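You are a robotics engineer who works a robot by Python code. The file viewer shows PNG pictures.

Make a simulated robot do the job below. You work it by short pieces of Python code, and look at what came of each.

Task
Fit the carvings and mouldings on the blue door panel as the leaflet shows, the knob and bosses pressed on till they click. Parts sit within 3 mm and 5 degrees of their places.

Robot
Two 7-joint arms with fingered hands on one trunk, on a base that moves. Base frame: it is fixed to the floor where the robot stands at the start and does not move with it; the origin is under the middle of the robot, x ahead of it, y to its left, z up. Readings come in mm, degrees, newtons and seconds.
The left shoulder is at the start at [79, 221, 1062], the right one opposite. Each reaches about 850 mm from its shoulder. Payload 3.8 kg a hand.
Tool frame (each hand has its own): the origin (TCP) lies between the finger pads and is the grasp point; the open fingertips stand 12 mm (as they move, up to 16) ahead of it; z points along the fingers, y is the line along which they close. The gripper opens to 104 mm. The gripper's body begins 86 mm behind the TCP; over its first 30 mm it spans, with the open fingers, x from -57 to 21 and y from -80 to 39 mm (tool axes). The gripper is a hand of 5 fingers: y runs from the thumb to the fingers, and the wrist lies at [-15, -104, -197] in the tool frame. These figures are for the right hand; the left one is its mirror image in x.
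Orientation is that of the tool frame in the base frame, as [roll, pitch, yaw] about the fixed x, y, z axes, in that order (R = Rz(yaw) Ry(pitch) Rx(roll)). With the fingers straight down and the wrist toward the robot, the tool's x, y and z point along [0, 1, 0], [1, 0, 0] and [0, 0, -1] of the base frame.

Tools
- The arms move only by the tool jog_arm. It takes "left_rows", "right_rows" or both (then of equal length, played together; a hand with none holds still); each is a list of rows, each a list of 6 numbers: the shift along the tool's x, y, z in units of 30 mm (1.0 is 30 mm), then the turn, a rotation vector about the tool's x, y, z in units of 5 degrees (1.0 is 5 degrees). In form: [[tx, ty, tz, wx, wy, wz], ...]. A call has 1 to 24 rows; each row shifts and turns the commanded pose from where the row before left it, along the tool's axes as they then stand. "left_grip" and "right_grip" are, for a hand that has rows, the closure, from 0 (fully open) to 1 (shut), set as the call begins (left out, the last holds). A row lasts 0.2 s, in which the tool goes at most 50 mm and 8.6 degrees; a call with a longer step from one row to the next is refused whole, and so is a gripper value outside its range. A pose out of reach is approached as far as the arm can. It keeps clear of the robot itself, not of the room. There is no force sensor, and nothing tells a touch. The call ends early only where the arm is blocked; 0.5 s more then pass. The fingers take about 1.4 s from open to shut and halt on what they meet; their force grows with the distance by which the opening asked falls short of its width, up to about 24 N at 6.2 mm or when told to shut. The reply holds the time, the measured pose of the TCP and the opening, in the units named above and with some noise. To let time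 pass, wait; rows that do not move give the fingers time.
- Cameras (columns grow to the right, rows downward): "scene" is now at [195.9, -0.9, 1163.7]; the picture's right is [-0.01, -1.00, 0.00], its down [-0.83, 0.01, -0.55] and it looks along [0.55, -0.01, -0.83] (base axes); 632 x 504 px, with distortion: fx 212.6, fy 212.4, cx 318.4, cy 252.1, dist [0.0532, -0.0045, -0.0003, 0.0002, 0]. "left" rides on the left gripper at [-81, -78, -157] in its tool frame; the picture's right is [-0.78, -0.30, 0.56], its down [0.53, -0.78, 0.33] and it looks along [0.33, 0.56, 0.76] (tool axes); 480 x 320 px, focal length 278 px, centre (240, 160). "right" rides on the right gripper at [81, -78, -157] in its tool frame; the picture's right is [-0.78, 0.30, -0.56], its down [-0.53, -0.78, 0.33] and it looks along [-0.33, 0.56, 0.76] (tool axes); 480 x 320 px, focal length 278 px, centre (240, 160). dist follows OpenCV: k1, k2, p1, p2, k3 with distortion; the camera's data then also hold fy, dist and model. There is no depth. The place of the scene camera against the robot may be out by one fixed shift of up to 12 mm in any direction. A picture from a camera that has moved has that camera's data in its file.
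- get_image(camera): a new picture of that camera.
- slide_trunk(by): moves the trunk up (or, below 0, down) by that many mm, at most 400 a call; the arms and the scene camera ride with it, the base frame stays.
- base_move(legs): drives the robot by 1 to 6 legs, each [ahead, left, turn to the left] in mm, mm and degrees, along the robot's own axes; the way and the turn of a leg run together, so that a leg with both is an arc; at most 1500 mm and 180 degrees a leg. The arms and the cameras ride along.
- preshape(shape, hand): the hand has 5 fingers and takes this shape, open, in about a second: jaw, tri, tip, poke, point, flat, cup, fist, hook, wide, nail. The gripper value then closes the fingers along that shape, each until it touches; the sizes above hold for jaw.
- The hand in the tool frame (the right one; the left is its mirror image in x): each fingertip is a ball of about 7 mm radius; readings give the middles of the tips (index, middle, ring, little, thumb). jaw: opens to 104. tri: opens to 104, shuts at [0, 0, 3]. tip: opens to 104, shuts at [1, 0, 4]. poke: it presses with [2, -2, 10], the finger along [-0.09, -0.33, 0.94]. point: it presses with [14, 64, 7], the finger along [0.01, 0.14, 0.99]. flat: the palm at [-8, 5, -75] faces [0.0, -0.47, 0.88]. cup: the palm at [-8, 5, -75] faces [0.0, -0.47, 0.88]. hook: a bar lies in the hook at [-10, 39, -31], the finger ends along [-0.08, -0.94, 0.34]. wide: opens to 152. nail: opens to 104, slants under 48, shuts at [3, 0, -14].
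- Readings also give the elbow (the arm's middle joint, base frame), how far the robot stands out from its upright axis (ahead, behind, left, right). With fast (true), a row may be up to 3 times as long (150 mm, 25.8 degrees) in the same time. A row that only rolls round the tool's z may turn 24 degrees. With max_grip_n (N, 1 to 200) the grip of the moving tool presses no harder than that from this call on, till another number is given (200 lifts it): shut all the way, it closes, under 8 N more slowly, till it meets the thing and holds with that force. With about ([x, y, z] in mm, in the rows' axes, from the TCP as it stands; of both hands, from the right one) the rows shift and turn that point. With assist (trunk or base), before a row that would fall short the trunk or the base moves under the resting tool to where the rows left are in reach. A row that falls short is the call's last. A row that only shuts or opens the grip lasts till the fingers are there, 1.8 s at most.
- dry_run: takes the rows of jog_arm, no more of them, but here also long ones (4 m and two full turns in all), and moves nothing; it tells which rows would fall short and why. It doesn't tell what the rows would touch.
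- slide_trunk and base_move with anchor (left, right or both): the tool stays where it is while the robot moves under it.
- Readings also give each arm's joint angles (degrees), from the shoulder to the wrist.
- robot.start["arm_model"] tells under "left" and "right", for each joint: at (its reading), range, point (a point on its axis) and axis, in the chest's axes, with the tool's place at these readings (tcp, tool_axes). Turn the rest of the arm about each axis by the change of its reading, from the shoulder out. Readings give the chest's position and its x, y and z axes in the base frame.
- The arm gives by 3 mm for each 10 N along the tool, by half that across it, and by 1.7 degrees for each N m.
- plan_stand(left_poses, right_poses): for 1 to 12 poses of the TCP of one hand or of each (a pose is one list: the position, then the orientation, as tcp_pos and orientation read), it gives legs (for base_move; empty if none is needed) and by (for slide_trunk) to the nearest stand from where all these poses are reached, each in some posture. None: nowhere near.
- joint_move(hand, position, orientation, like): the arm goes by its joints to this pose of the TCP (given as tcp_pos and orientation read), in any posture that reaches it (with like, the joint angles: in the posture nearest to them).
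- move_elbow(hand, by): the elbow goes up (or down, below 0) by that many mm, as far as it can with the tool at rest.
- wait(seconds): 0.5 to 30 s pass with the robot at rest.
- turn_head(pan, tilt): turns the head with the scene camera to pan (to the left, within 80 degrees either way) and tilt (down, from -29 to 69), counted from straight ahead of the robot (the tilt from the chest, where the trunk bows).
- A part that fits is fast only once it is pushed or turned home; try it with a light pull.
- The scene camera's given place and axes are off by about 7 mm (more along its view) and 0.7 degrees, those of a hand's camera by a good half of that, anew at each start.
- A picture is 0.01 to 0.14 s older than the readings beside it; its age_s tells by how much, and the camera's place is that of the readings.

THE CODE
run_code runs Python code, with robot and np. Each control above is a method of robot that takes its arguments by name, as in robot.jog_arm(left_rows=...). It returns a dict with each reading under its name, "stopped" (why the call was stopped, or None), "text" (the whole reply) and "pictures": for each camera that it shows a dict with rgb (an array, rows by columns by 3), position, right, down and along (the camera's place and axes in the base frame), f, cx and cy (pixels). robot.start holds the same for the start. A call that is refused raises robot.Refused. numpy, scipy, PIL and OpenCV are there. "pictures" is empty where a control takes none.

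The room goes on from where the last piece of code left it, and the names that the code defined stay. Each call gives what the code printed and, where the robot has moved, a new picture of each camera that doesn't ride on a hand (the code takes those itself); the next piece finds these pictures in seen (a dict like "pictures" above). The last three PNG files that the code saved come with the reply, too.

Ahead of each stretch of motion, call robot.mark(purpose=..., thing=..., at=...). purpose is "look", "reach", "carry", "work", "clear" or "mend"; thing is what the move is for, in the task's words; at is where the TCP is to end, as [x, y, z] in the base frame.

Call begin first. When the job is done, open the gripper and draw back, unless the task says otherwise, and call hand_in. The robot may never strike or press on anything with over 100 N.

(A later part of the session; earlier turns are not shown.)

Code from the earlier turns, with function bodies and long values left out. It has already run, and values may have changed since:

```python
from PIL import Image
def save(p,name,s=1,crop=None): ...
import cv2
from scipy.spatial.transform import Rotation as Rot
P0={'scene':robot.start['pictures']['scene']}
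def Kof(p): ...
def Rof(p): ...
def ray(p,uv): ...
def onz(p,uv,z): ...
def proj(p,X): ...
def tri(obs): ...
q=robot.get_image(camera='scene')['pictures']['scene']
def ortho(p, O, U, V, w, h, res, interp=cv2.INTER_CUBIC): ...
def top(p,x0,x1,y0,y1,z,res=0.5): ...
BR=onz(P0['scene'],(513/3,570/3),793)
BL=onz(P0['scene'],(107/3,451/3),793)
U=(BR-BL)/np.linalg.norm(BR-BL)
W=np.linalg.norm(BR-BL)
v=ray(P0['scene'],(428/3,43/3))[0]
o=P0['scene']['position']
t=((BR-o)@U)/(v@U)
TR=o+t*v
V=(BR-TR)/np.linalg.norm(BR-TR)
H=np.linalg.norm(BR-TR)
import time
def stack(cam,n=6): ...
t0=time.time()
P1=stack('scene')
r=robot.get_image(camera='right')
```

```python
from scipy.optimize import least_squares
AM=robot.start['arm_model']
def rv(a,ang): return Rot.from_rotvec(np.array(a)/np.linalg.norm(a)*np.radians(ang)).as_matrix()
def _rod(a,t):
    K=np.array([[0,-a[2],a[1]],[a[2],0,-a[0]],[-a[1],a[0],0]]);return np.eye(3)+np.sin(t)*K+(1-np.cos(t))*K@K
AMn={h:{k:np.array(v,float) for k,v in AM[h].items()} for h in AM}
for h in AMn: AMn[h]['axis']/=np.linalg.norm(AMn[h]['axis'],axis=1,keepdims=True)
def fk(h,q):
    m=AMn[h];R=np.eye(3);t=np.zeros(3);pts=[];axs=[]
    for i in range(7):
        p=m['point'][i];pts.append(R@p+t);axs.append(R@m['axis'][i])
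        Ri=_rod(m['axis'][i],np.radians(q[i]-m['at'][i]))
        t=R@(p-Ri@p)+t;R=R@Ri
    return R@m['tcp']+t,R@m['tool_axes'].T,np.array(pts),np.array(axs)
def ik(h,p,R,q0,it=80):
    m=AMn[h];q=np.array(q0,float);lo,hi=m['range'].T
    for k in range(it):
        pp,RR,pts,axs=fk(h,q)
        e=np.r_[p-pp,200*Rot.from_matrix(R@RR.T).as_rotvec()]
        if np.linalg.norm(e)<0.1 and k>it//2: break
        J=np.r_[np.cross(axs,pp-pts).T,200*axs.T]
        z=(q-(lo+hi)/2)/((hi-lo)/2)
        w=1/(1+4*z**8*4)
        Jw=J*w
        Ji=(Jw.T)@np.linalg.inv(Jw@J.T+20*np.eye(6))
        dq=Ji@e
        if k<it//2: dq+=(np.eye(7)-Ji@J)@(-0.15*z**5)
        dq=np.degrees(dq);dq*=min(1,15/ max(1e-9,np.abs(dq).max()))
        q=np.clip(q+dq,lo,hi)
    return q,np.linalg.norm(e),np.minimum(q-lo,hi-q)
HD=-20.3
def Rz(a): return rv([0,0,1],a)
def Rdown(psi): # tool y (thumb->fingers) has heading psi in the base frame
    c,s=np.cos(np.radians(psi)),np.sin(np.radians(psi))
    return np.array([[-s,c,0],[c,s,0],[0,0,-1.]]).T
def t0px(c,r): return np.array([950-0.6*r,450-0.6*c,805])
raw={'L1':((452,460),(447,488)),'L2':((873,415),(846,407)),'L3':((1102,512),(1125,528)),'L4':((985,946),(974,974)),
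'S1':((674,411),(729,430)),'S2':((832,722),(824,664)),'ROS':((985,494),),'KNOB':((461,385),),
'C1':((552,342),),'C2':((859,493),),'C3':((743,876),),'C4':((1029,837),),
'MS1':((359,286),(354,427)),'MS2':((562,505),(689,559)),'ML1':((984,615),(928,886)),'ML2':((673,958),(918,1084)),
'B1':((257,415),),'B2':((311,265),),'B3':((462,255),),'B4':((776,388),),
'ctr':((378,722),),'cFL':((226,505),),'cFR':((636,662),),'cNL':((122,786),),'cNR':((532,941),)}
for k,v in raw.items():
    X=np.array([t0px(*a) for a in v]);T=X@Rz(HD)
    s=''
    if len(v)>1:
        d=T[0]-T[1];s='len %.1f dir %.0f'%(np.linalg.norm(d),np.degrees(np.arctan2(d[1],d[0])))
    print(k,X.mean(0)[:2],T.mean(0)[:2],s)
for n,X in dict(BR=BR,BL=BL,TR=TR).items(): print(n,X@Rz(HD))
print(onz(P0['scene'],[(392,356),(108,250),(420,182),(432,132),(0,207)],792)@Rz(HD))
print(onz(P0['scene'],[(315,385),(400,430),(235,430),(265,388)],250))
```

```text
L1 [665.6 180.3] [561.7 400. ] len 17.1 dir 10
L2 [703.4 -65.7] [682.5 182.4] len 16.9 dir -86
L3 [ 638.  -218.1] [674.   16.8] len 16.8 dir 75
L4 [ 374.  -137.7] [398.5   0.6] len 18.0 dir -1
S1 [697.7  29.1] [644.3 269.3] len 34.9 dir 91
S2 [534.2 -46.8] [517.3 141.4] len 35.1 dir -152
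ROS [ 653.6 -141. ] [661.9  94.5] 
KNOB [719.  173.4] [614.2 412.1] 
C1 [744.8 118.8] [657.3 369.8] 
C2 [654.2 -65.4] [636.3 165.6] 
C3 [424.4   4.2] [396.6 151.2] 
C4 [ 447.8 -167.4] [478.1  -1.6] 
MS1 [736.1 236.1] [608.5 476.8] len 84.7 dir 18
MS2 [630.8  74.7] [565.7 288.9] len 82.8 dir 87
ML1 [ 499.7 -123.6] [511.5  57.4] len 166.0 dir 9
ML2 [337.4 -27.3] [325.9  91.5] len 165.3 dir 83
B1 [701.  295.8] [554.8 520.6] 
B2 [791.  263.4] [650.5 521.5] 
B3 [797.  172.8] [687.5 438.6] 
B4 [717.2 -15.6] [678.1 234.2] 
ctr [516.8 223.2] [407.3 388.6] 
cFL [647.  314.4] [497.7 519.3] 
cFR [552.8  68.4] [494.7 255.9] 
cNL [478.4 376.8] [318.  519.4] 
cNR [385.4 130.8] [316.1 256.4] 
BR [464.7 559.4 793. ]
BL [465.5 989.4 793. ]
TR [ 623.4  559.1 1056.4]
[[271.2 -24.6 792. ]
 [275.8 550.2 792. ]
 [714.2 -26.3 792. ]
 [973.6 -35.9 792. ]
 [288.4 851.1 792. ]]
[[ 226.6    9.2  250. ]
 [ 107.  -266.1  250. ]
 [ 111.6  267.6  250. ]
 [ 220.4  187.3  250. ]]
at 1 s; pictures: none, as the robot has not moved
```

```python
print('green leg foot',onz(P1,(599/2,748/2),0)@Rz(HD), onz(P0['scene'],(183,325),0)@Rz(HD),'left table',onz(P1,[(535/2,493/2),(30/2,660/2)],792)@Rz(HD))
Rc0=np.array(robot.start['chest axes']).T
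def reach(h,u,v,z,psi,u0,v0,dz):
    p=np.array([u-u0-37,v-v0,z-1071.5-dz])@Rc0; R=Rc0.T@Rdown(psi)
    best=None
    seeds=[[30,30,0,90,90,-50,0],[10,50,30,90,100,-60,30],[50,20,-20,70,70,-60,30]]
    for s in seeds:
        q,e,mg=ik(h,p,R,s,40)
        sc=e+max(0,15-mg.min())
        if best is None or sc<best[0]: best=(sc,q,e,mg.min())
    return best
tasks=[('L1','left',562,400,-80),('L1p','left',367,366,-60),('L2','left',682,182,4),('L2p','left',447,412,-60),
('L4','right',398,0,89),('L4p','right',367,412,60),('L3','right',674,17,-15),('L3p','right',447,366,60),
('S1','left',644,269,1),('S1r','right',644,269,1),('S2','right',517,141,-62),('S2b','right',517,141,118),('Sp','right',407,315,0),('Sp2','right',407,463,0),('Sp2l','left',407,463,0),
('ROS','right',662,94,0),('ctr','right',407,389,30),('C4','right',478,0,0),('ML1','right',511,57,99),('ML2','right',326,91,-7),('MLp','right',317,388,0),('MLp2','right',496,388,0),
('MS1','left',608,477,-72),('MS1r','right',608,477,108),('MSp','left',407,519,-90),('MSpr','right',407,519,90),('MSp2','right',407,256,90),('MS2','right',566,289,-3),('B2','right',650,521,70),('B2l','left',650,521,0),('B3','left',688,439,0),('cNL','left',318,519,0),('cFL','left',498,519,0),('cNR','right',316,256,0)]
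for (u0,v0,dz) in [(0,270,0),(0,270,80),(-40,290,80)]:
    print(u0,v0,dz)
    for n,h,u,v,psi in tasks:
        b=reach(h,u,v,803,psi,u0,v0,dz);b2=reach(h,u,v,880,psi,u0,v0,dz)
        print('  ',n,h,b[1].round(0),'e %.0f m %.0f | e %.0f m %.0f'%(b[2],b[3],b2[2],b2[3]))
```

```text
green leg foot [229.2 841.7   0. ] [236.6 837.    0. ] left table [[ 295.4  905.4  792. ]
 [-447.4 1002.3  792. ]]
0 270 0
   L1 left [ 66.  39. -46.  88.  86. -79. -46.] e 0 m 36 | e 0 m 33
   L1p left [ 32.  57. -30. 142.  62. -72.   1.] e 0 m 2 | e 0 m 1
   L2 left [ 89.  -6. -75.  49.  36. -73.  61.] e 0 m 17 | e 0 m 18
   L2p left [ 39.  55. -28. 125.  72. -72. -13.] e 0 m 19 | e 0 m 17
   L4 right [ 16.  72.  -3. 117. 106. -79. -63.] e 0 m 27 | e 0 m 26
   L4p right [ 67.  15. -72. 118.  41. -79.  30.] e 0 m 26 | e 0 m 25
   L3 right [ 69.  40. -49.  85.  35. -77.  47.] e 0 m 38 | e 0 m 33
   L3p right [ 66.  20. -63. 111.  49. -75.  15.] e 0 m 33 | e 0 m 32
   S1 left [ 78.  15. -65.  80.  30. -82.  57.] e 0 m 33 | e 0 m 30
   S1r right [ 77.  15. -64.  81.  31. -81.  54.] e 0 m 34 | e 0 m 31
   S2 right [ 117.   28. -114.  106.   72.  -98.  139.] e 0 m 17 | e 0 m 17
   S2b right [ 82.  41. -68.  82. 109. -88. -80.] e 0 m 27 | e 0 m 24
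   Sp right [ 105.   19. -102.  124.   49.  -91.  108.] e 0 m 20 | e 0 m 19
   Sp2 right [ 98.  -9. -96.  95.  48. -95. 105.] e 0 m 14 | e 0 m 14
   Sp2l left [ 29.  67. -29. 144.  34. -84.  62.] e 23 m 0 | e 33 m 0
   ROS right [ 69.  36. -51.  88.  38. -75.  39.] e 0 m 40 | e 0 m 35
   ctr right [ 77.  15. -80. 117.  34. -87.  64.] e 0 m 27 | e 0 m 26
   C4 right [ 25.  72. -18. 131.  46. -71.  48.] e 0 m 13 | e 0 m 11
   ML1 right [ 68.  54. -51.  90. 104. -85. -70.] e 0 m 30 | e 0 m 27
   ML2 right [ -7.  77.  -5. 144.  25. -89.  79.] e 182 m 0 | e 179 m 0
   MLp right [ 116.   -5. -106.  121.   62.  -92.  129.] e 0 m 18 | e 0 m 21
   MLp2 right [ 92.   7. -89.  97.  41. -91.  89.] e 0 m 24 | e 0 m 27
   MS1 left [ 68.  41. -42.  76.  87. -79. -52.] e 0 m 36 | e 0 m 32
   MS1r right [ 95. -17. -80.  23. 110. -69. -74.] e 47 m 6 | e 37 m 6
   MSp left [ 26.  70. -13. 117. 104. -79. -61.] e 0 m 27 | e 0 m 26
   MSpr right [ 81.  -4. -77.  82.  71. -63. -10.] e 0 m 19 | e 0 m 19
   MSp2 right [ 58.  39. -52. 119.  78. -77. -26.] e 0 m 25 | e 0 m 24
   MS2 right [ 81.  20. -75.  98.  34. -89.  74.] e 0 m 26 | e 0 m 27
   B2 right [ 96. -23. -84.   2. 105. -52. -44.] e 82 m 0 | e 70 m 0
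   B2l left [ 64.  45. -44.  91.  43. -72.  32.] e 0 m 43 | e 0 m 37
   B3 left [ 72.  31. -52.  80.  38. -73.  37.] e 0 m 42 | e 0 m 36
   cNL left [-38.  26.  28. 144.  29. -82.  21.] e 199 m 0 | e 187 m 0
   cFL left [ 34.  63. -25. 128.  42. -77.  46.] e 0 m 16 | e 0 m 15
   cNR right [ -9. -11. -52. 144. -48. -98.  17.] e 9 m 0 | e 21 m 0
0 270 80
   L1 left [ 56.  35. -42.  83.  80. -75. -53.] e 0 m 40 | e 0 m 36
   L1p left [ 16.  49. -28. 136.  50. -68.  -9.] e 0 m 8 | e 0 m 2
   L2 left [ 83.  -9. -78.  41.  33. -64.  62.] e 0 m 14 | e 0 m 17
   L2p left [ 27.  49. -27. 120.  64. -67. -21.] e 0 m 24 | e 0 m 19
   L4 right [ 12.  65.  -9. 112.  97. -76. -70.] e 0 m 32 | e 0 m 27
   L4p right [ 50.  14. -70. 113.  29. -74.  20.] e 0 m 31 | e 0 m 26
   L3 right [ 60.  35. -45.  80.  27. -70.  46.] e 0 m 45 | e 0 m 38
   L3p right [ 53.  19. -61. 106.  40. -69.   8.] e 0 m 38 | e 0 m 34
   S1 left [ 67.  11. -60.  75.  19. -75.  54.] e 0 m 34 | e 0 m 34
   S1r right [ 66.  12. -59.  76.  20. -74.  52.] e 0 m 35 | e 0 m 35
   S2 right [  99.   28. -108.  101.   57.  -99.  139.] e 0 m 16 | e 0 m 17
   S2b right [ 71.  37. -63.  77. 100. -86. -86.] e 0 m 29 | e 0 m 27
   Sp right [ 16.  -2. -48. 119. -26. -95.  40.] e 0 m 20 | e 0 m 20
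   Sp2 right [ 68.  -8. -87.  90.  17. -99.  90.] e 0 m 15 | e 0 m 14
   Sp2l left [ 15.  61. -31. 140.  19. -75.  59.] e 0 m 4 | e 22 m 0
   ROS right [ 59.  32. -47.  83.  30. -67.  37.] e 0 m 48 | e 0 m 40
   ctr right [ 52.  13. -71. 112.  14. -84.  49.] e 0 m 31 | e 0 m 27
   C4 right [ 12.  58. -14. 126.  31. -67.  41.] e 0 m 18 | e 0 m 13
   ML1 right [ 56.  48. -45.  85.  96. -83. -76.] e 0 m 32 | e 0 m 30
   ML2 right [-15.  45. -18. 144.  -4. -83.  54.] e 80 m 0 | e 179 m 0
   MLp right [  6. -10. -62. 116. -43. -96.  46.] e 0 m 13 | e 0 m 18
   MLp2 right [ 63.   4. -74.  92.  13. -92.  74.] e 0 m 23 | e 0 m 24
   MS1 left [ 60.  36. -38.  70.  81. -75. -59.] e 0 m 40 | e 0 m 36
   MS1r right [ 86. -16. -78.  23. 104. -63. -78.] e 53 m 7 | e 47 m 6
   MSp left [ 19.  63. -15. 112.  95. -76. -67.] e 0 m 32 | e 0 m 27
   MSpr right [ 71.  -5. -78.  77.  64. -59. -16.] e 0 m 18 | e 0 m 19
   MSp2 right [ 46.  36. -50. 114.  69. -73. -35.] e 0 m 30 | e 0 m 25
   MS2 right [ 61.  15. -63.  93.  15. -86.  64.] e 0 m 29 | e 0 m 26
   B2 right [ 86. -18. -87.  24.  94. -41. -34.] e 89 m 5 | e 83 m 0
   B2l left [ 54.  41. -41.  86.  36. -64.  31.] e 0 m 51 | e 0 m 43
   B3 left [ 63.  28. -49.  75.  30. -65.  35.] e 0 m 50 | e 0 m 42
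   cNL left [-36.  25.  13. 144.  15. -68.  19.] e 93 m 0 | e 196 m 0
   cFL left [ 21.  54. -22. 123.  29. -70.  41.] e 0 m 21 | e 0 m 16
   cNR right [ -4.   9. -50. 139. -35. -92.  38.] e 0 m 5 | e 8 m 0
-40 290 80
   L1 left [ 63.  27. -45.  70.  79. -75. -57.] e 0 m 40 | e 0 m 36
   L1p left [ 28.  45. -36. 128.  51. -69.  -9.] e 0 m 16 | e 0 m 11
   L2 left [ 88. -23. -85.   7.  47. -49.  52.] e 24 m 0 | e 9 m 0
   L2p left [ 38.  45. -35. 112.  64. -67. -20.] e 0 m 32 | e 0 m 28
   L4 right [ 26.  63. -18. 102.  98. -79. -73.] e 0 m 36 | e 0 m 33
   L4p right [ 52.  16. -66. 110.  34. -72.  14.] e 0 m 34 | e 0 m 30
   L3 right [ 66.  31. -46.  66.  29. -64.  40.] e 0 m 51 | e 0 m 43
   L3p right [ 55.  19. -58. 100.  45. -68.   1.] e 0 m 42 | e 0 m 39
   S1 left [ 73.   3. -62.  58.  23. -68.  52.] e 0 m 26 | e 0 m 29
   S1r right [ 70.  10. -58.  65.  23. -68.  46.] e 0 m 33 | e 0 m 36
   S2 right [  95.   29. -102.   93.   52.  -98.  130.] e 0 m 17 | e 0 m 18
   S2b right [ 77.  32. -66.  62. 103. -88. -94.] e 0 m 27 | e 0 m 25
   Sp right [ 28.   6. -48. 116. -13. -95.  45.] e 0 m 20 | e 0 m 23
   Sp2 right [ 68.  -5. -83.  89.  16. -95.  84.] e 0 m 18 | e 0 m 19
   Sp2l left [ 28.  54. -39. 133.  20. -78.  57.] e 0 m 11 | e 0 m 5
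   ROS right [ 65.  28. -48.  70.  33. -63.  31.] e 0 m 51 | e 0 m 44
   ctr right [ 53.  15. -67. 109.  18. -80.  44.] e 0 m 35 | e 0 m 30
   C4 right [ 24.  61. -24. 117.  37. -63.  40.] e 0 m 27 | e 0 m 22
   ML1 right [ 64.  44. -50.  72.  98. -85. -83.] e 0 m 30 | e 0 m 28
   ML2 right [ -5.  51. -18. 144.   7. -82.  56.] e 28 m 0 | e 94 m 0
   MLp right [ 13.  -7. -58. 116. -35. -97.  45.] e 0 m 16 | e 0 m 23
   MLp2 right [ 64.   5. -70.  88.  14. -87.  69.] e 0 m 28 | e 0 m 25
   MS1 left [ 68.  28. -41.  55.  80. -75. -63.] e 0 m 40 | e 0 m 36
   MS1r right [ 85. -15. -71.  24.  96. -62. -80.] e 60 m 8 | e 54 m 0
   MSp left [ 34.  57. -27. 105.  92. -78. -66.] e 0 m 37 | e 0 m 34
   MSpr right [ 72.  -3. -75.  72.  68. -60. -24.] e 0 m 20 | e 0 m 21
   MSp2 right [ 49.  35. -48. 106.  73. -74. -41.] e 0 m 38 | e 0 m 33
   MS2 right [ 63.  15. -61.  86.  17. -81.  59.] e 0 m 34 | e 0 m 29
   B2 right [ 84. -16. -81.  24.  90. -41. -38.] e 77 m 7 | e 68 m 7
   B2l left [ 62.  33. -45.  74.  35. -62.  28.] e 0 m 53 | e 0 m 45
   B3 left [ 70.  19. -51.  59.  31. -61.  32.] e 0 m 42 | e 0 m 46
   cNL left [-21.  53.   1. 144.  16. -70.  46.] e 39 m 0 | e 110 m 0
   cFL left [ 36.  52. -35. 115.  30. -70.  44.] e 0 m 29 | e 0 m 24
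   cNR right [ 17.  23. -52. 137. -14. -99.  52.] e 0 m 7 | e 0 m 1
at 1 s; pictures: none, as the robot has not moved
```

```python
LOG=[]
def keep(r):
    global ST
    ST=r; LOG.append({k:v for k,v in r.items() if k!='pictures'}); return r
def brief(r=None):
    r=r or ST
    for h in ['left','right']:
        print(h,r[h+'_tcp_pos'],r[h+'_orientation'],'open',r[h+'_opening'],r[h+'_shape'],'q',r[h+'_joint angles'])
    print('t',r['t'],'stopped',r['stopped'])
tgt=Rz(HD)@np.array([-50,260,0]); d=tgt-np.array([3.5,0.2,0]); d=Rz(0.3)@d
th=-20.0
leg=Rz(-th/2)@d*(np.radians(th/2)/np.sin(np.radians(th/2)))
print(tgt,leg)
endL=Rz(HD)@np.array([465,423,1123])
robot.mark(purpose='reach',thing='door panel and its parts',at=endL.round().tolist())
r=keep(robot.base_move(legs=[[float(leg[0]),float(leg[1]),th]]))
print(r['text'])
r=keep(robot.turn_head(pan=5,tilt=42))
print(r['text'])
P2={c:stack(c,4) for c in ['scene','left','right']}
save(P2['left'],'l.png',2);save(P2['right'],'r.png',2);save(P2['scene'],'s.png',2)
```

```text
[ 43.3 261.2   0. ] [ -7.5 265.3   0. ]
t: 3.5
left_tcp_pos: [578.6, 233.9, 1123.0]
left_orientation: [180.0, -0.1, 69.7]
left_opening: 103.6
left_shape: jaw
left_fingertips: [[-5.2, 57.5, 3.1], [10.9, 58.2, 4.2], [28.0, 59.8, -0.1], [42.7, 56.5, -19.2], [0.0, -58.8, 3.2]]
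left_joint angles: [105.1, 39.6, -44.4, 105.6, 67.2, -115.2, 49.7]
left_elbow: [468.3, 518.1, 1088.7]
right_tcp_pos: [443.5, -180.5, 1100.6]
right_orientation: [180.0, 0.0, 69.8]
right_opening: 103.7
right_shape: jaw
right_fingertips: [[6.0, 58.1, 3.0], [-11.1, 58.5, 4.9], [-28.1, 58.9, 0.7], [-43.7, 56.7, -18.9], [-0.1, -59.4, 2.4]]
right_joint angles: [0.6, 126.1, 36.6, 105.0, 107.9, -66.5, 36.8]
right_elbow: [22.3, -208.2, 1238.9]
trunk travel left (down, up): [-150.0, 306.0]
robot x, y, heading: [36.6, 261.2, -20.1]
stands out: [608.0, 340.0, 469.0, 528.0]
chest position: [76.3, 244.8, 1071.9]
chest axes: [[0.9104, -0.3351, -0.2425], [0.3458, 0.9383, 0.0015], [0.227, -0.0852, 0.9702]]
head pan, tilt: [39.9, 22.0]
t: 5.0
left_tcp_pos: [578.6, 234.2, 1123.1]
left_orientation: [180.0, 0.0, 69.7]
left_opening: 103.6
left_shape: jaw
left_fingertips: [[-5.2, 57.5, 3.1], [10.9, 58.2, 4.2], [28.0, 59.8, -0.1], [42.7, 56.5, -19.2], [0.0, -58.8, 3.2]]
left_joint angles: [105.1, 39.6, -44.4, 105.6, 67.2, -115.2, 49.7]
left_elbow: [468.3, 518.1, 1088.7]
right_tcp_pos: [444.0, -178.2, 1099.0]
right_orientation: [-179.9, 0.1, 69.9]
right_opening: 103.7
right_shape: jaw
right_fingertips: [[6.0, 58.1, 3.0], [-11.1, 58.5, 4.9], [-28.1, 58.9, 0.7], [-43.7, 56.7, -18.9], [-0.1, -59.4, 2.4]]
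right_joint angles: [0.6, 126.1, 36.6, 105.0, 107.9, -66.5, 36.8]
right_elbow: [22.3, -208.2, 1238.9]
trunk travel left (down, up): [-150.0, 306.0]
robot x, y, heading: [36.5, 261.0, -20.1]
stands out: [608.0, 340.0, 471.0, 526.0]
chest position: [76.8, 245.6, 1071.6]
chest axes: [[0.9105, -0.3347, -0.243], [0.345, 0.9386, 0.0], [0.2281, -0.0838, 0.97]]
head pan, tilt: [5.0, 42.0]
at 5 s; pictures: scene, l.png, r.png, s.png
```

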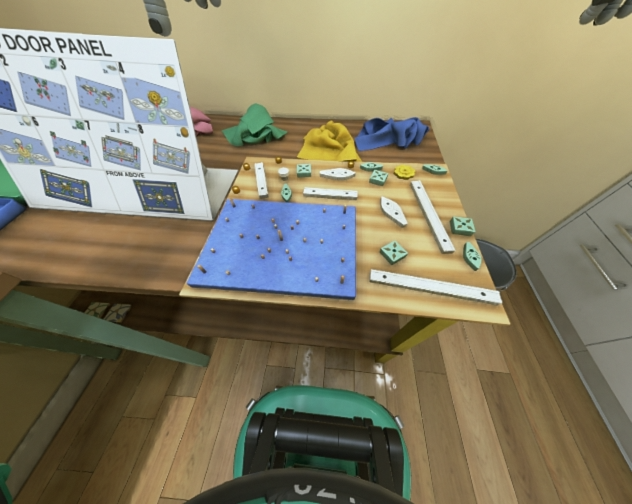

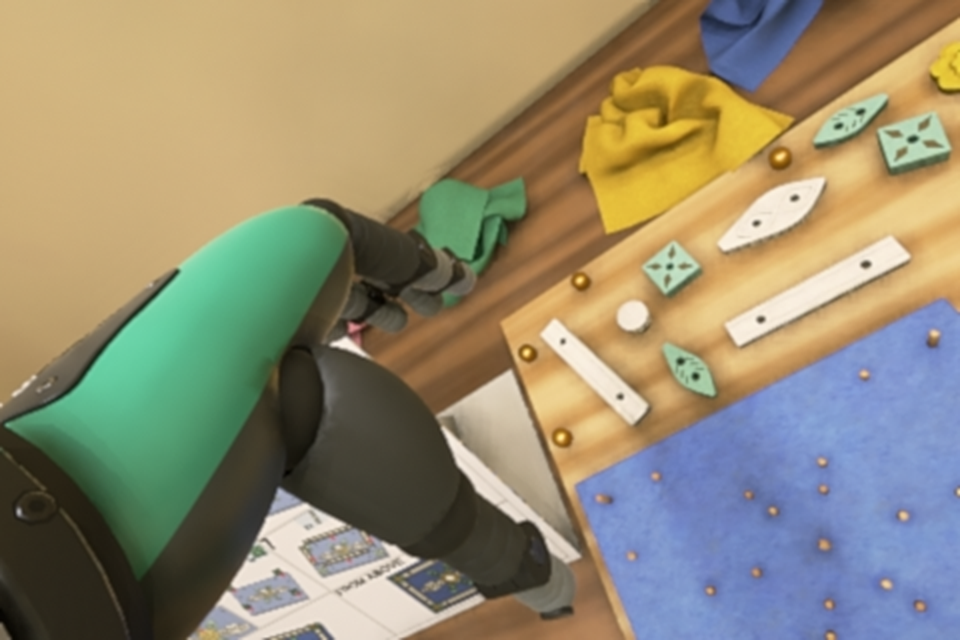

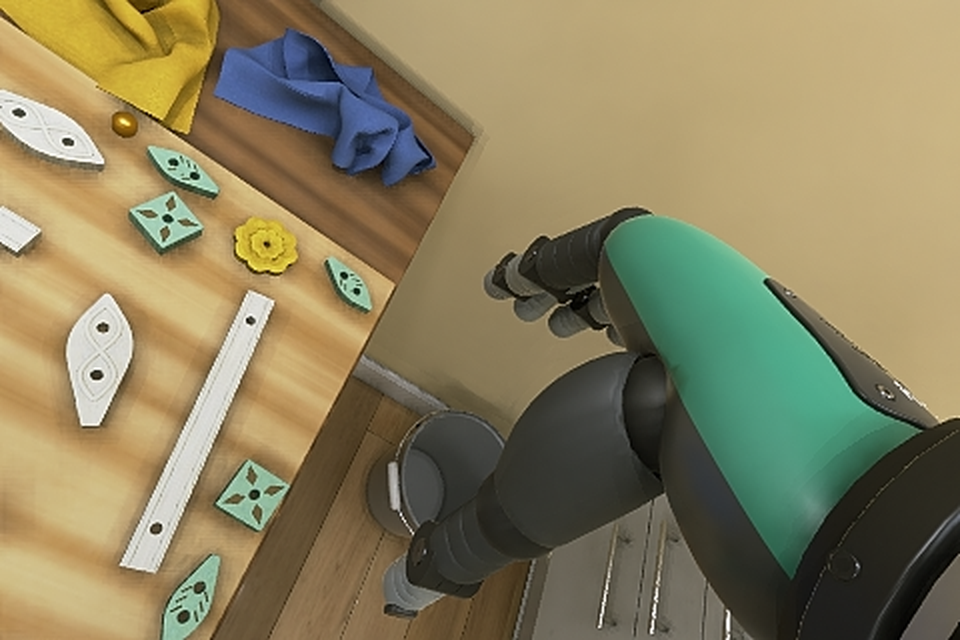

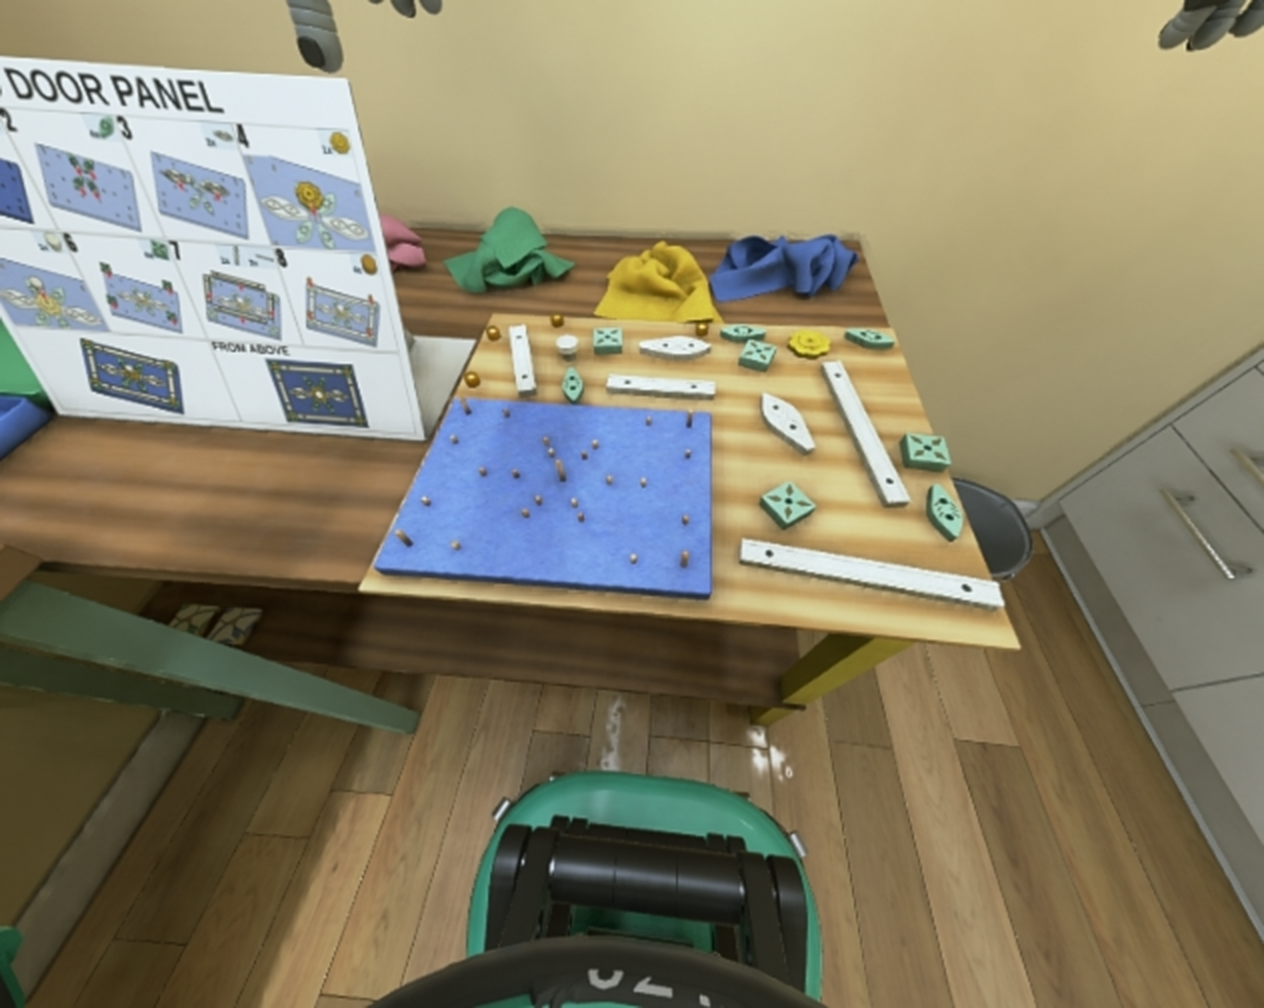

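```python
TRn,res=tri([(P0['scene'],(428/3,43/3)),(P2['scene'],(349/2,79/2)),(P1,(787/2,331/2))]);print(TRn@Rz(HD),res)
BRn,res=tri([(P0['scene'],(513/3,570/3)),(P2['scene'],(425/2,439/2)),(P1,(708/2,536/2)),(P2['left'],(581/2,558/2)),(P0['left'],(484/2,477/2))]);print(BRn@Rz(HD),res)
BLn,res=tri([(P0['scene'],(107/3,451/3)),(P2['scene'],(58/2,415/2)),(P1,(591/2,453/2))]);print(BLn@Rz(HD),res)
def leafimg(p,res=0.3): return ortho(p,TR-U*W-V*10,U,V,W,H+20,res)
Image.fromarray(leafimg(P2['scene'])).save('leaf2.png')
# hand mask of the left camera (jaw open), rough polygon in 2x pixels
hm=np.array([(0,400),(180,262),(300,192),(420,222),(480,275),(440,320),(400,340),(440,410),(490,490),(560,530),(582,610),(540,622),(470,600),(290,490),(215,600),(190,640),(0,640)])/2
maskL=np.zeros((320,480),np.uint8);cv2.fillPoly(maskL,[hm.astype(np.int32)],1)
dL=cv2.distanceTransform(1-maskL,cv2.DIST_L2,3)-cv2.distanceTransform(maskL,cv2.DIST_L2,3)
from scipy.ndimage import map_coordinates
from scipy.optimize import minimize
def pose(r,h): return np.array(r[h+'_tcp_pos'],float),Rot.from_euler('xyz',r[h+'_orientation'],degrees=True).as_matrix()
def camtool(h):
    p,R=pose(robot.start,h);q=P0[h]
    return R.T@(q['position']-p),R.T@Rof(q)
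CT={h:camtool(h) for h in ['left','right']};print(CT)
def lpt(c,r): return TR-U*W-V*10+U*c*0.3+V*r*0.3
want=np.array([lpt(*a) for a in [(1050,250),(1390,250),(1050,440),(1390,440),(890,790),(1220,790),(890,1030),(1220,1030)]])
N=np.cross(V,U);N*=np.sign(N[2]);print(N@Rz(HD))
box=np.array([[x,y,z] for x in(-24,58) for y in (-68,74) for z in (-129,11)])
def chest(r=None):
    r=r or ST; return np.array(r['chest position']),np.array(r['chest axes']).T
def ikw(h,p,R,q0=None,it=40,r=None):
    c,Rc=chest(r); q0=ST[h+'_joint angles'] if q0 is None else q0
    return ik(h,(p-c)@Rc,Rc.T@R,q0,it)
R0=Rdown(HD)
def cost(x,show=False):
    p=x[:3]*100;R=Rot.from_rotvec(x[3:]).as_matrix()@R0
    cp=p+R@CT['left'][0];Xc=(want-cp)@(R@CT['left'][1]);uv=Xc[:,:2]/Xc[:,2:]*277.8+[240,160]
    d=np.minimum.reduce([uv[:,0],480-uv[:,0],uv[:,1],320-uv[:,1]])
    dm=map_coordinates(dL,[uv[:,1],uv[:,0]],order=1,mode='nearest')
    B=p+box@R.T;cl=((B-BR)@N).min();zc=B[:,2].min()-793
    a1=cv2.contourArea(uv[[0,1,3,2]].astype(np.float32));a2=cv2.contourArea(uv[[4,5,7,6]].astype(np.float32))
    c=-np.log(a1+1)-np.log(a2+1)+0.02*(np.maximum(0,6-d)**2).sum()+0.02*(np.maximum(0,4-dm)**2).sum()+0.02*max(0,35-cl)**2+0.02*max(0,50-zc)**2+0.6*(x[3:]**2).sum()
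    if show: print(uv.round(0).tolist(),cl,zc,a1**.5,a2**.5);return p,R
    return c
best=None
for s in range(12):
    x0=np.r_[(Rz(HD)@np.array([440,720,950]))/100+np.random.randn(3)*.3,np.random.randn(3)*.3]
    o=minimize(cost,x0,method='Nelder-Mead',options=dict(maxiter=2500,adaptive=True))
    if best is None or o.fun<best.fun: best=o
pL,RL=cost(best.x,True);print(best.fun,pL@Rz(HD),Rz(-HD)@RL*10,np.degrees(np.linalg.norm(best.x[3:])),ikw('left',pL,RL))
```

```text
[ 602.7  541.9 1060.9] [array([-2.7, -0. ]), array([-1.5, -0.4]), array([2.5, 0.1])]
[461.  547.7 799.4] [array([1.4, 0. ]), array([ 0.2, -0.7]), array([2.2, 0.7]), array([-2. ,  3.7]), array([-0.9,  1.7])]
[454.5 960.2 804.5] [array([-0.8,  0.5]), array([0.2, 0.7]), array([ 0.6, -0.5])]
{'left': (array([ -82. ,  -77.1, -155.7]), array([[-0.8,  0.5,  0.3],
       [-0.3, -0.8,  0.6],
       [ 0.6,  0.3,  0.8]])), 'right': (array([  81.8,  -77.6, -155.8]), array([[-0.8, -0.5, -0.3],
       [ 0.3, -0.8,  0.6],
       [-0.6,  0.3,  0.8]]))}
[-0.9  0.   0.5]
[[292.0, 85.0], [430.0, 6.0], [322.0, 145.0], [466.0, 88.0], [325.0, 254.0], [439.0, 239.0], [355.0, 313.0], [474.0, 314.0]] 34.87448004903986 166.71826140446456 110.62648624978257 89.72571458334667
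-18.253810822644457 [478.9 710.1 995.7] [[-3.3  8.8  3.3]
 [ 9.4  3.   1.6]
 [ 0.4  3.6 -9.3]] 28.585436764855807 (array([ 15.7,  68.1,  24.6, 121.9,  44.3, -78.1,  35.3]), np.float64(3.487710993333705e-05), array([ 81.7,  78.9, 122.4,  22.1, 119.7,  36.9, 136.7]))
at 5 s; pictures: leaf2.png
```

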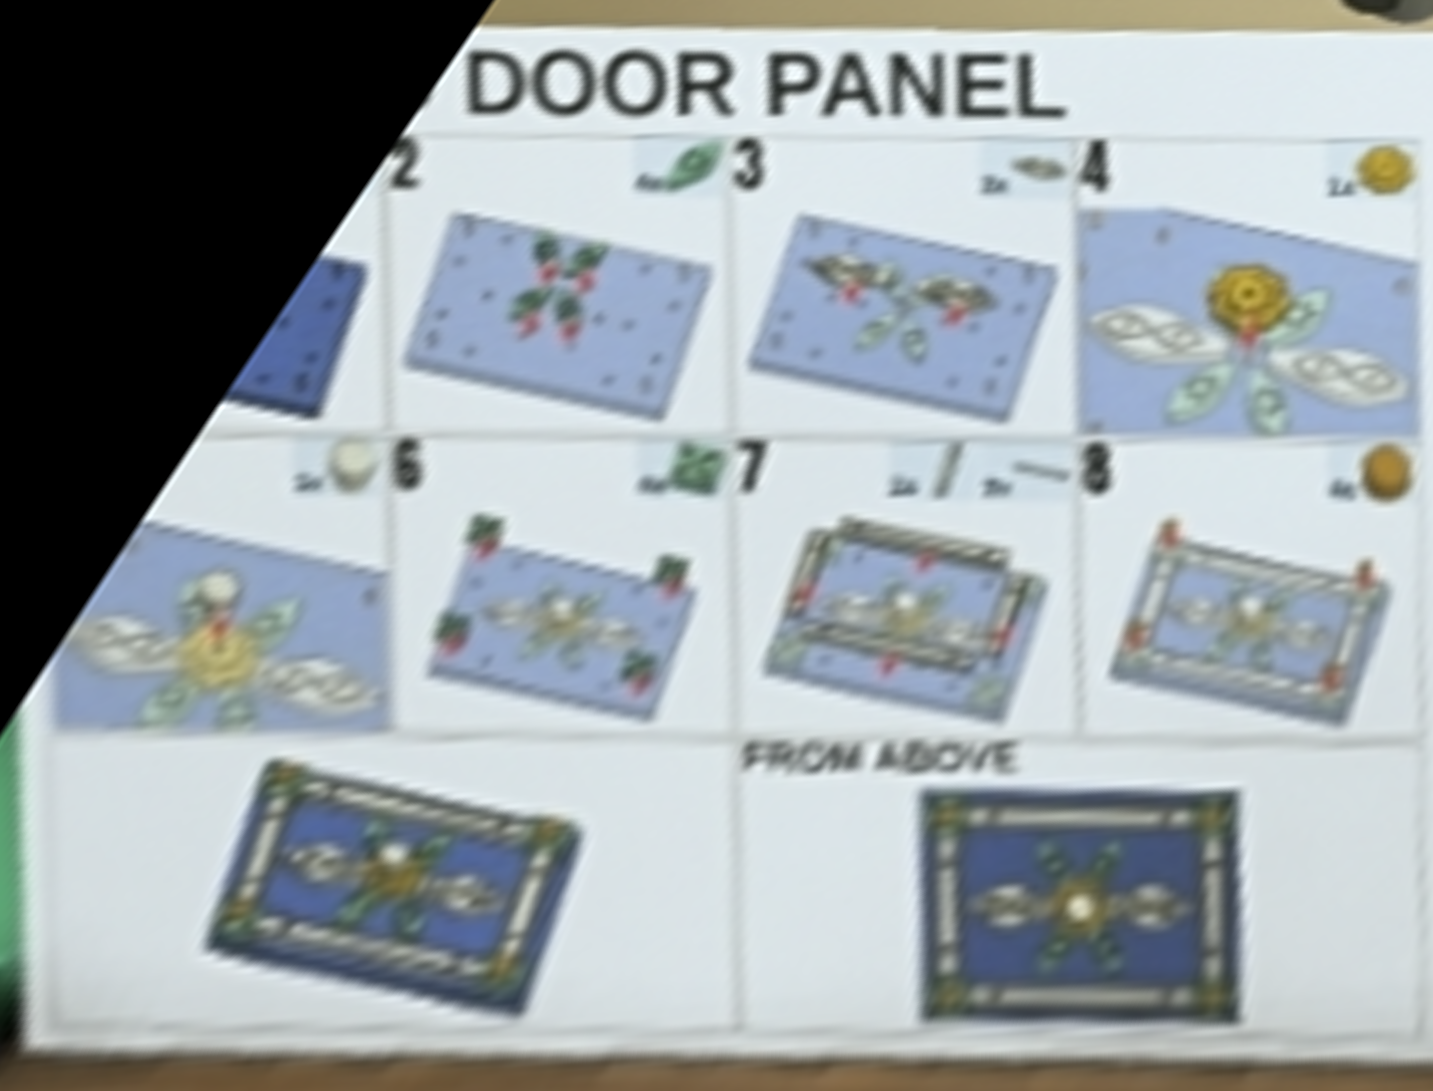

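```python
from scipy.spatial.transform import Slerp
RT=Rz(HD)
def W_(u,v,z): return RT@np.array([u,v,z],float)
def T_(X): return np.array(X)@RT
def RD(psi): return Rdown(psi+HD)
def ang(Ra,Rb): return np.degrees(np.linalg.norm(Rot.from_matrix(Ra.T@Rb).as_rotvec()))
CMD={h:pose(ST,h) for h in ['left','right']}
def fine_path(start,wps,smooth=1.2,wmax=7.5):
    # wps: (p,R[,vmax mm/row]); returns fine samples, 20 per row
    ps=[start[0]];Rs=[start[1]];ts=[0]
    for w in wps:
        v=w[2] if len(w)>2 else 44
        dt=max(np.linalg.norm(w[0]-ps[-1])/v,ang(Rs[-1],w[1])/wmax,0.05)
        ps.append(np.array(w[0],float));Rs.append(w[1]);ts.append(ts[-1]+dt)
    t=np.clip(np.arange(-smooth,ts[-1]+smooth+0.1,0.05),0,ts[-1])
    P=np.array([np.interp(t,ts,np.array(ps)[:,i]) for i in range(3)]).T
    Q=Slerp(ts,Rot.from_matrix(Rs))(t).as_quat()
    for i in range(1,len(Q)):
        if Q[i]@Q[i-1]<0: Q[i]*=-1
    k=max(1,int(smooth/0.05));ker=np.ones(k)/k
    P=np.array([np.convolve(P[:,i],ker,'valid') for i in range(3)]).T
    Q=np.array([np.convolve(Q[:,i],ker,'valid') for i in range(4)]).T
    return P,Q
def sample(PQ,n):
    P,Q=PQ;s=np.linspace(0,len(P)-1,n+1)[1:];ix=np.arange(len(P))
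    p=np.array([np.interp(s,ix,P[:,i]) for i in range(3)]).T;q=np.array([np.interp(s,ix,Q[:,i]) for i in range(4)]).T
    return [(p[i],Rot.from_quat(q[i]).as_matrix()) for i in range(n)]
def rows_of(start,poses):
    out=[];p,R=start
    for p2,R2 in poses:
        out.append(np.r_[R.T@(p2-p)/30,np.degrees(Rot.from_matrix(R.T@R2).as_rotvec())/5].tolist());p,R=p2,R2
    return out
def plan(left=None,right=None,smooth=1.2,nmin=1,sync=False):
    fp={h:fine_path(CMD[h],w,smooth) for h,w in [('left',left),('right',right)] if w}
    ns={h:max(nmin,int(np.ceil((len(fp[h][0])-1)/20-0.11))) for h in fp};n=max(ns.values())
    out={}
    for h in fp:
        m=n if sync else ns[h]
        ps=sample(fp[h],m);out[h]=ps+[ps[-1]]*(n-m)
    return out
def dry(pl):
    r=robot.dry_run(**{h+'_rows':rows_of(CMD[h],pl[h][:24]) for h in pl});print(r['text']);return r
def err(h):
    p,R=pose(ST,h);return p-CMD[h][0],np.degrees(Rot.from_matrix(R@CMD[h][1].T).as_rotvec())
def run(pl,quiet=False,**kw):
    n=len(next(iter(pl.values())))
    for a in range(0,n,24):
        r=keep(robot.jog_arm(**{h+'_rows':rows_of(CMD[h],pl[h][a:a+24]) for h in pl},**kw))
        for h in pl: CMD[h]=pl[h][a:a+24][-1]
        if r['stopped']: print('STOPPED',r['stopped'],r['text']);break
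    if not quiet:
        for h in pl:
            e=err(h);print('%s rows %d t %.1f'%(h,n,r['t']),'at',T_(pose(r,h)[0]),'err',T_(e[0]).round(2).tolist(),T_(e[1]).round(2).tolist(),'open',r[h+'_opening'],'q',np.round(r[h+'_joint angles']).astype(int),'elb',T_(r[h+'_elbow']).round())
    return r
# leaflet plane, updated
BR=W_(461,547,798);TR=W_(603,542,1061);BL=W_(456,962,798)
U=(BR-BL)/np.linalg.norm(BR-BL);V=(BR-TR);H=np.linalg.norm(V);V/=H;W=np.linalg.norm(BR-BL);N=np.cross(V,U);N*=np.sign(N[2]);N/=np.linalg.norm(N)
want=np.array([TR-U*a+V*b for a,b in [(112,60),(8,60),(112,122),(8,122),(158,222),(58,222),(158,292),(58,292)]])
def cost(x,show=False):
    p=x[:3]*100;R=Rot.from_rotvec(x[3:]).as_matrix()@R0
    cp=p+R@CT['left'][0];Xc=(want-cp)@(R@CT['left'][1]);uv=Xc[:,:2]/Xc[:,2:]*277.8+[240,160]
    d=np.minimum.reduce([uv[:,0],480-uv[:,0],uv[:,1],320-uv[:,1]])
    dm=map_coordinates(dL,[uv[:,1],uv[:,0]],order=1,mode='nearest')
    B=p+box@R.T;cl=((B-BR)@N).min();zc=B[:,2].min()-793
    a1=cv2.contourArea(uv[[0,1,3,2]].astype(np.float32));a2=cv2.contourArea(uv[[4,5,7,6]].astype(np.float32))
    c=-np.log(a1+1)-np.log(a2+1)+0.02*(np.maximum(0,8-d)**2).sum()+0.02*(np.maximum(0,6-dm)**2).sum()+0.02*max(0,32-cl)**2+0.02*max(0,50-zc)**2+0.3*(x[3:]**2).sum()
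    if show: print(uv.round(0).tolist(),cl,zc,a1**.5,a2**.5);return p,R
    return c
best=None
for s in range(10):
    x0=np.r_[W_(440,700,970)/100+np.random.randn(3)*.3,np.random.randn(3)*.3]
    o=minimize(cost,x0,method='Nelder-Mead',options=dict(maxiter=2500,adaptive=True))
    if best is None or o.fun<best.fun: best=o
pL,RL=cost(best.x,True);print(best.fun,T_(pL),np.degrees(np.linalg.norm(best.x[3:])),ikw('left',pL,RL))
pl=plan(left=[(pL,RL)],right=[(W_(398,0,870),RD(89))],sync=True)
print([round(((p+box@R.T-BR)@N).min()) for p,R in pl['left']])
dry(pl)
```

```text
[[320.0, 57.0], [451.0, 8.0], [334.0, 120.0], [472.0, 82.0], [306.0, 236.0], [429.0, 221.0], [321.0, 312.0], [451.0, 312.0]] 58.295401154770076 85.56201195086442 100.07556100813592 103.44928366218137
-18.301313750708303 [429.9 718.9 944.5] 45.11904279999631 (array([ 11.5,  17.1,  48.2, 130.9,  48.7, -67.4,  -0.8]), np.float64(7.026268376737386e-05), array([ 77.5,  40.1,  98.8,  13.1, 115.3,  47.6, 171.2]))
[84, 82, 78, 75, 72, 70, 67, 65, 63, 62, 60, 59, 58, 58]
every row is in reach
left fingertips at the last pose, as now bent (base frame): [[700.0, 523.0, 979.0], [704.0, 538.0, 974.0], [705.0, 556.0, 973.0], [694.0, 576.0, 981.0], [607.0, 523.0, 907.0]]
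right fingertips at the last pose, as now bent (base frame): [[389.0, -82.0, 868.0], [405.0, -87.0, 867.0], [421.0, -94.0, 871.0], [434.0, -101.0, 890.0], [352.0, -193.0, 869.0]]
at 5 s; pictures: scene
```

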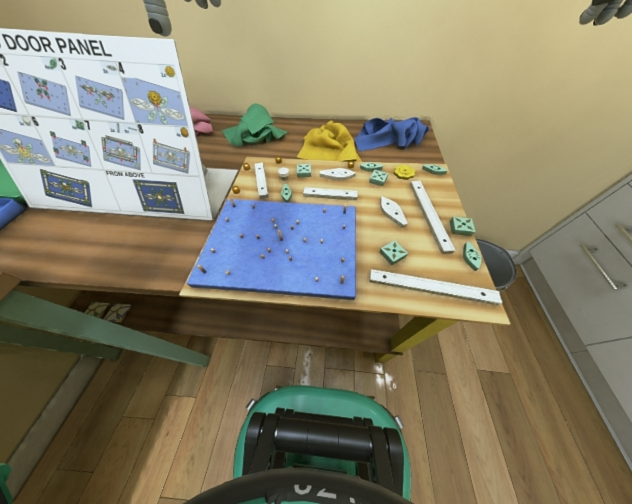

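```python
robot.mark(purpose='reach',thing='green leaf',at=W_(398,0,870).round().tolist())
keep(robot.preshape(shape='tip',hand='right'))
keep(robot.preshape(shape='tip',hand='left'))
print(ST['left_fingertips'],ST['right_fingertips'])
robot.mark(purpose='look',thing='leaflet',at=pL.round().tolist())
r=run(pl,left_grip=0.58,right_grip=0.58)
print(r['text'])
def snap(cam,n=3):
    q=stack(cam,n);q['cam']=cam;q['st']={k:v for k,v in ST.items() if k not in('pictures','text')};PICS.append(q);q['id']=len(PICS)-1;return q
PICS=[]
for P in (P0,{'scene':P1},P2):
    for c,q in P.items(): q['cam']=c;PICS.append(q);q['id']=len(PICS)-1
ql=snap('left',10);qr=snap('right',4)
save(ql,'l.png',2);save(qr,'r.png',2)
Image.fromarray(ortho(ql,TR-U*200+V*20,U,V,220,300,0.22)).save('leaf3.png')
```

```text
[[-0.2, 57.5, 2.1], [8.9, -3.0, -43.6], [25.1, -7.3, -51.9], [37.3, -9.3, -57.6], [0.0, -58.8, 3.2]] [[-0.2, 58.8, 2.1], [-9.2, -4.5, -46.7], [-25.0, -7.4, -55.2], [-35.9, -9.5, -61.8], [0.4, -60.2, 1.9]]
left rows 14 t 10.6 at [429.1 719.3 943.6] err [-0.81, 0.39, -0.93] [-0.2, 0.25, -0.01] open 43.5 q [100 122 -94 131  19 -16  87] elb [-110.  739. 1069.]
right rows 14 t 10.6 at [399.    0.  872.6] err [0.97, 0.02, 2.6] [-0.0, -0.2, -0.1] open 43.3 q [-28 107  37 109 136 -64 -71] elb [ 114. -238. 1122.]
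t: 10.6
left_tcp_pos: [652.0, 525.7, 943.6]
left_orientation: [141.0, 16.7, 80.4]
left_opening: 43.5
left_shape: tip
left_fingertips: [[0.1, 27.4, 4.8], [9.0, -3.9, -46.7], [25.1, -7.5, -56.2], [35.8, -8.1, -62.6], [0.0, -30.0, 3.0]]
left_joint angles: [99.8, 122.1, -94.2, 130.8, 19.4, -16.2, 87.2]
left_elbow: [152.8, 730.9, 1069.1]
right_tcp_pos: [374.2, -138.4, 872.6]
right_orientation: [180.0, 0.2, 158.6]
right_opening: 43.3
right_shape: tip
right_fingertips: [[-0.1, 28.8, 4.2], [-9.2, -4.5, -46.7], [-25.0, -7.4, -55.2], [-36.7, -8.5, -62.1], [-0.1, -29.5, 2.6]]
right_joint angles: [-28.1, 107.4, 36.9, 108.8, 135.5, -63.8, -71.4]
right_elbow: [24.6, -263.1, 1122.4]
left joints allow a turn about the tool's z of: [360.0, -130.0]
right joints allow a turn about the tool's z of: [210.0, -130.0]
trunk travel left (down, up): [-150.0, 306.0]
robot x, y, heading: [36.5, 261.0, -20.1]
stands out: [519.0, 340.0, 540.0, 568.0]
chest position: [77.3, 245.5, 1069.7]
chest axes: [[0.91, -0.3345, -0.2451], [0.345, 0.9386, 0.0001], [0.23, -0.0846, 0.9695]]
head pan, tilt: [5.0, 42.0]
at 11 s; pictures: scene, l.png, r.png, leaf3.png
```

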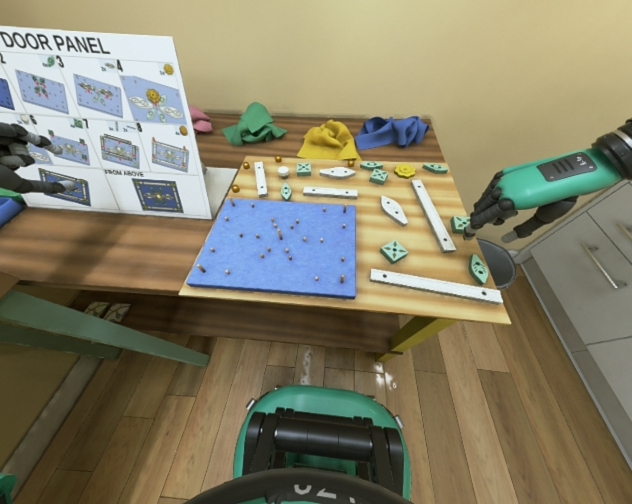

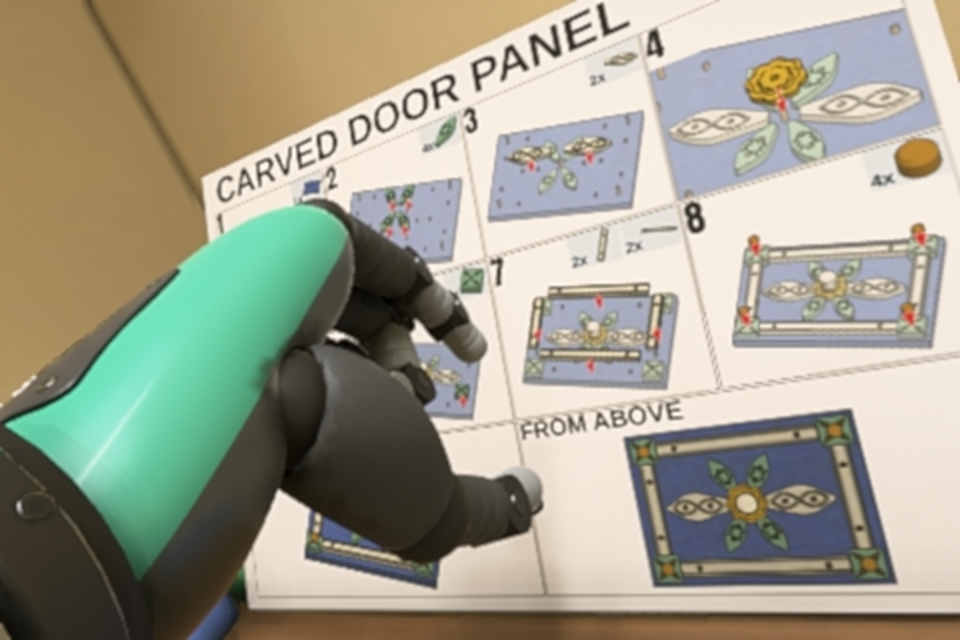

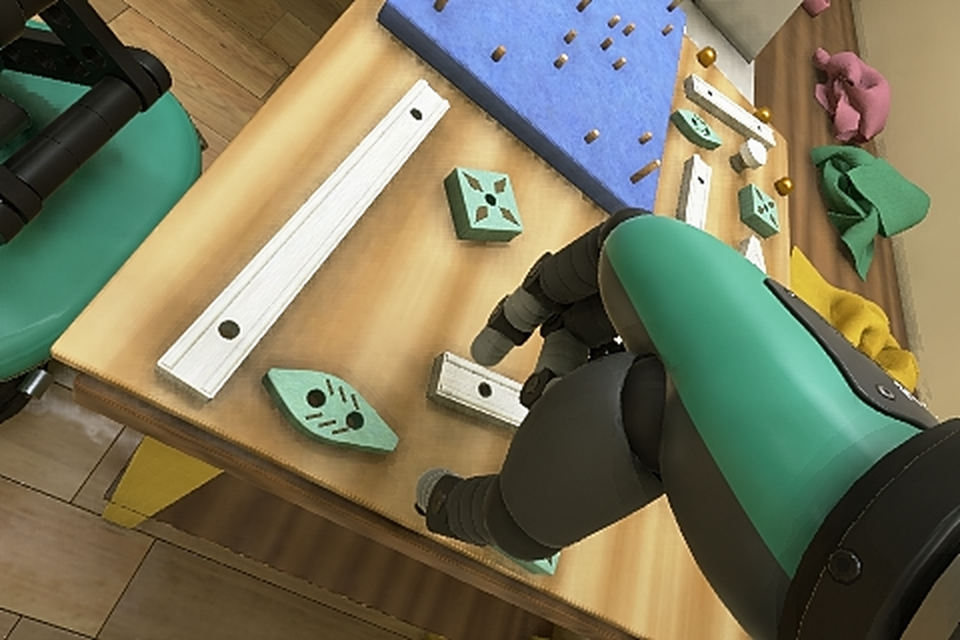

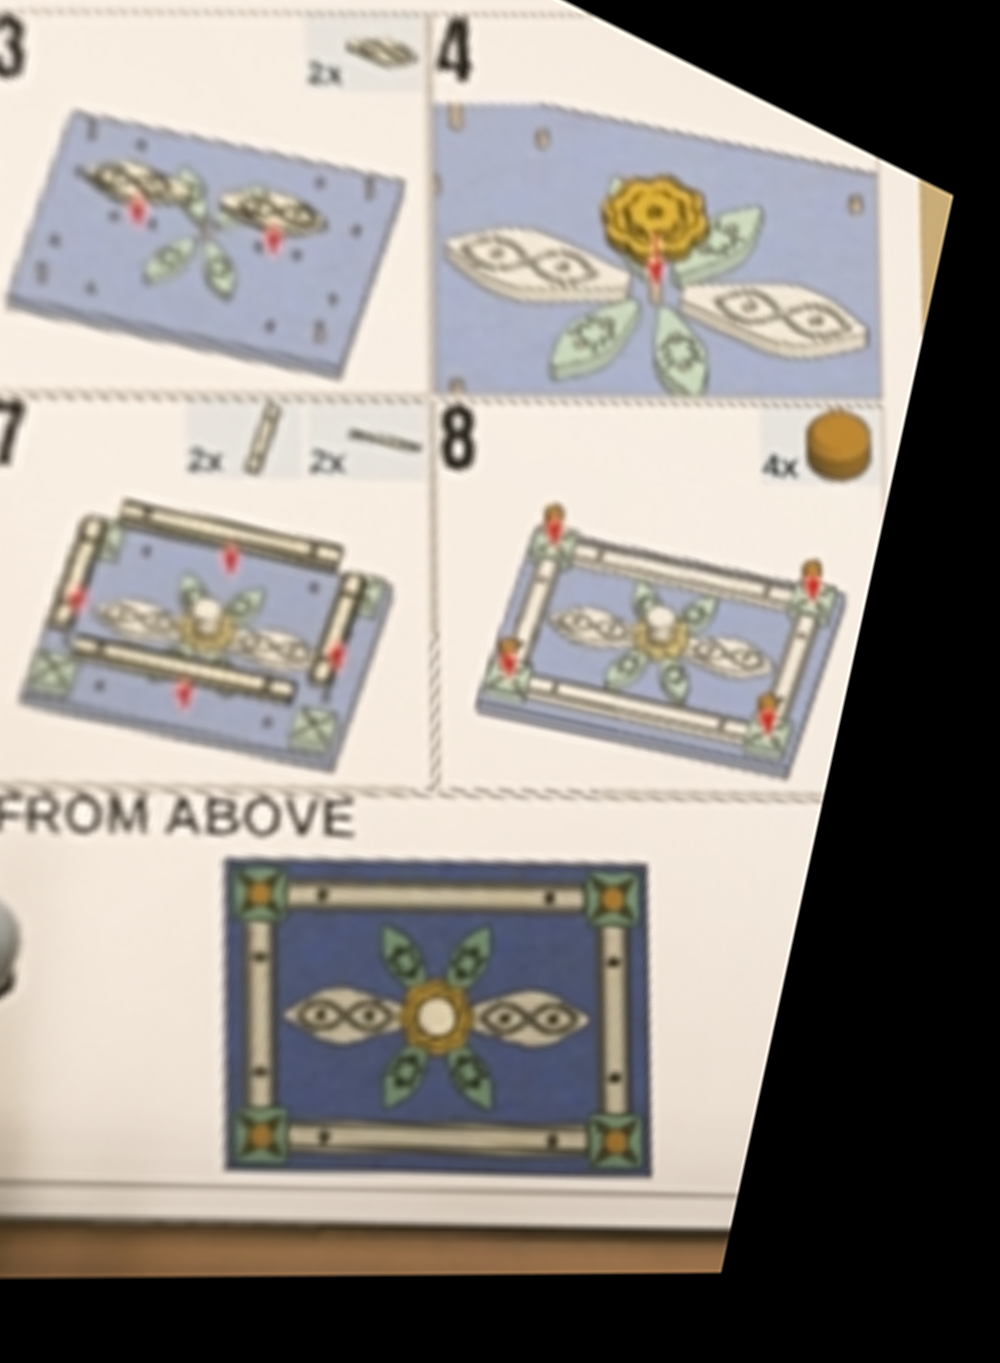

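```python
qs=snap('scene',4)
a=Image.fromarray(P2['scene']['rgb']).crop((420,190,530,330)).resize((660,840),Image.LANCZOS)
b=Image.fromarray(qs['rgb']).crop((420,190,530,330)).resize((660,840),Image.LANCZOS)
Image.fromarray(np.hstack([a,b])).save('cmp.png')
def rect(p,quad,w,h,s):
    M=cv2.getPerspectiveTransform(np.float32(quad),np.float32([(0,0),(w*s,0),(w*s,h*s),(0,h*s)]))
    return cv2.warpPerspective(p['rgbf'],M,(int(w*s),int(h*s)),flags=cv2.INTER_LANCZOS4)
f=rect(ql,np.array([(625,437),(852,408),(897,584),(655,587)])/2-0.25,313,229,4)
f=f+1.2*(f-cv2.GaussianBlur(f,(0,0),8))
Image.fromarray(np.clip(f*1.2,0,255).astype(np.uint8)).save('above.png')
save(ql,'st4.png',8,(320,0,480,110))
```

```text
at 11 s; pictures: cmp.png, above.png, st4.png
```

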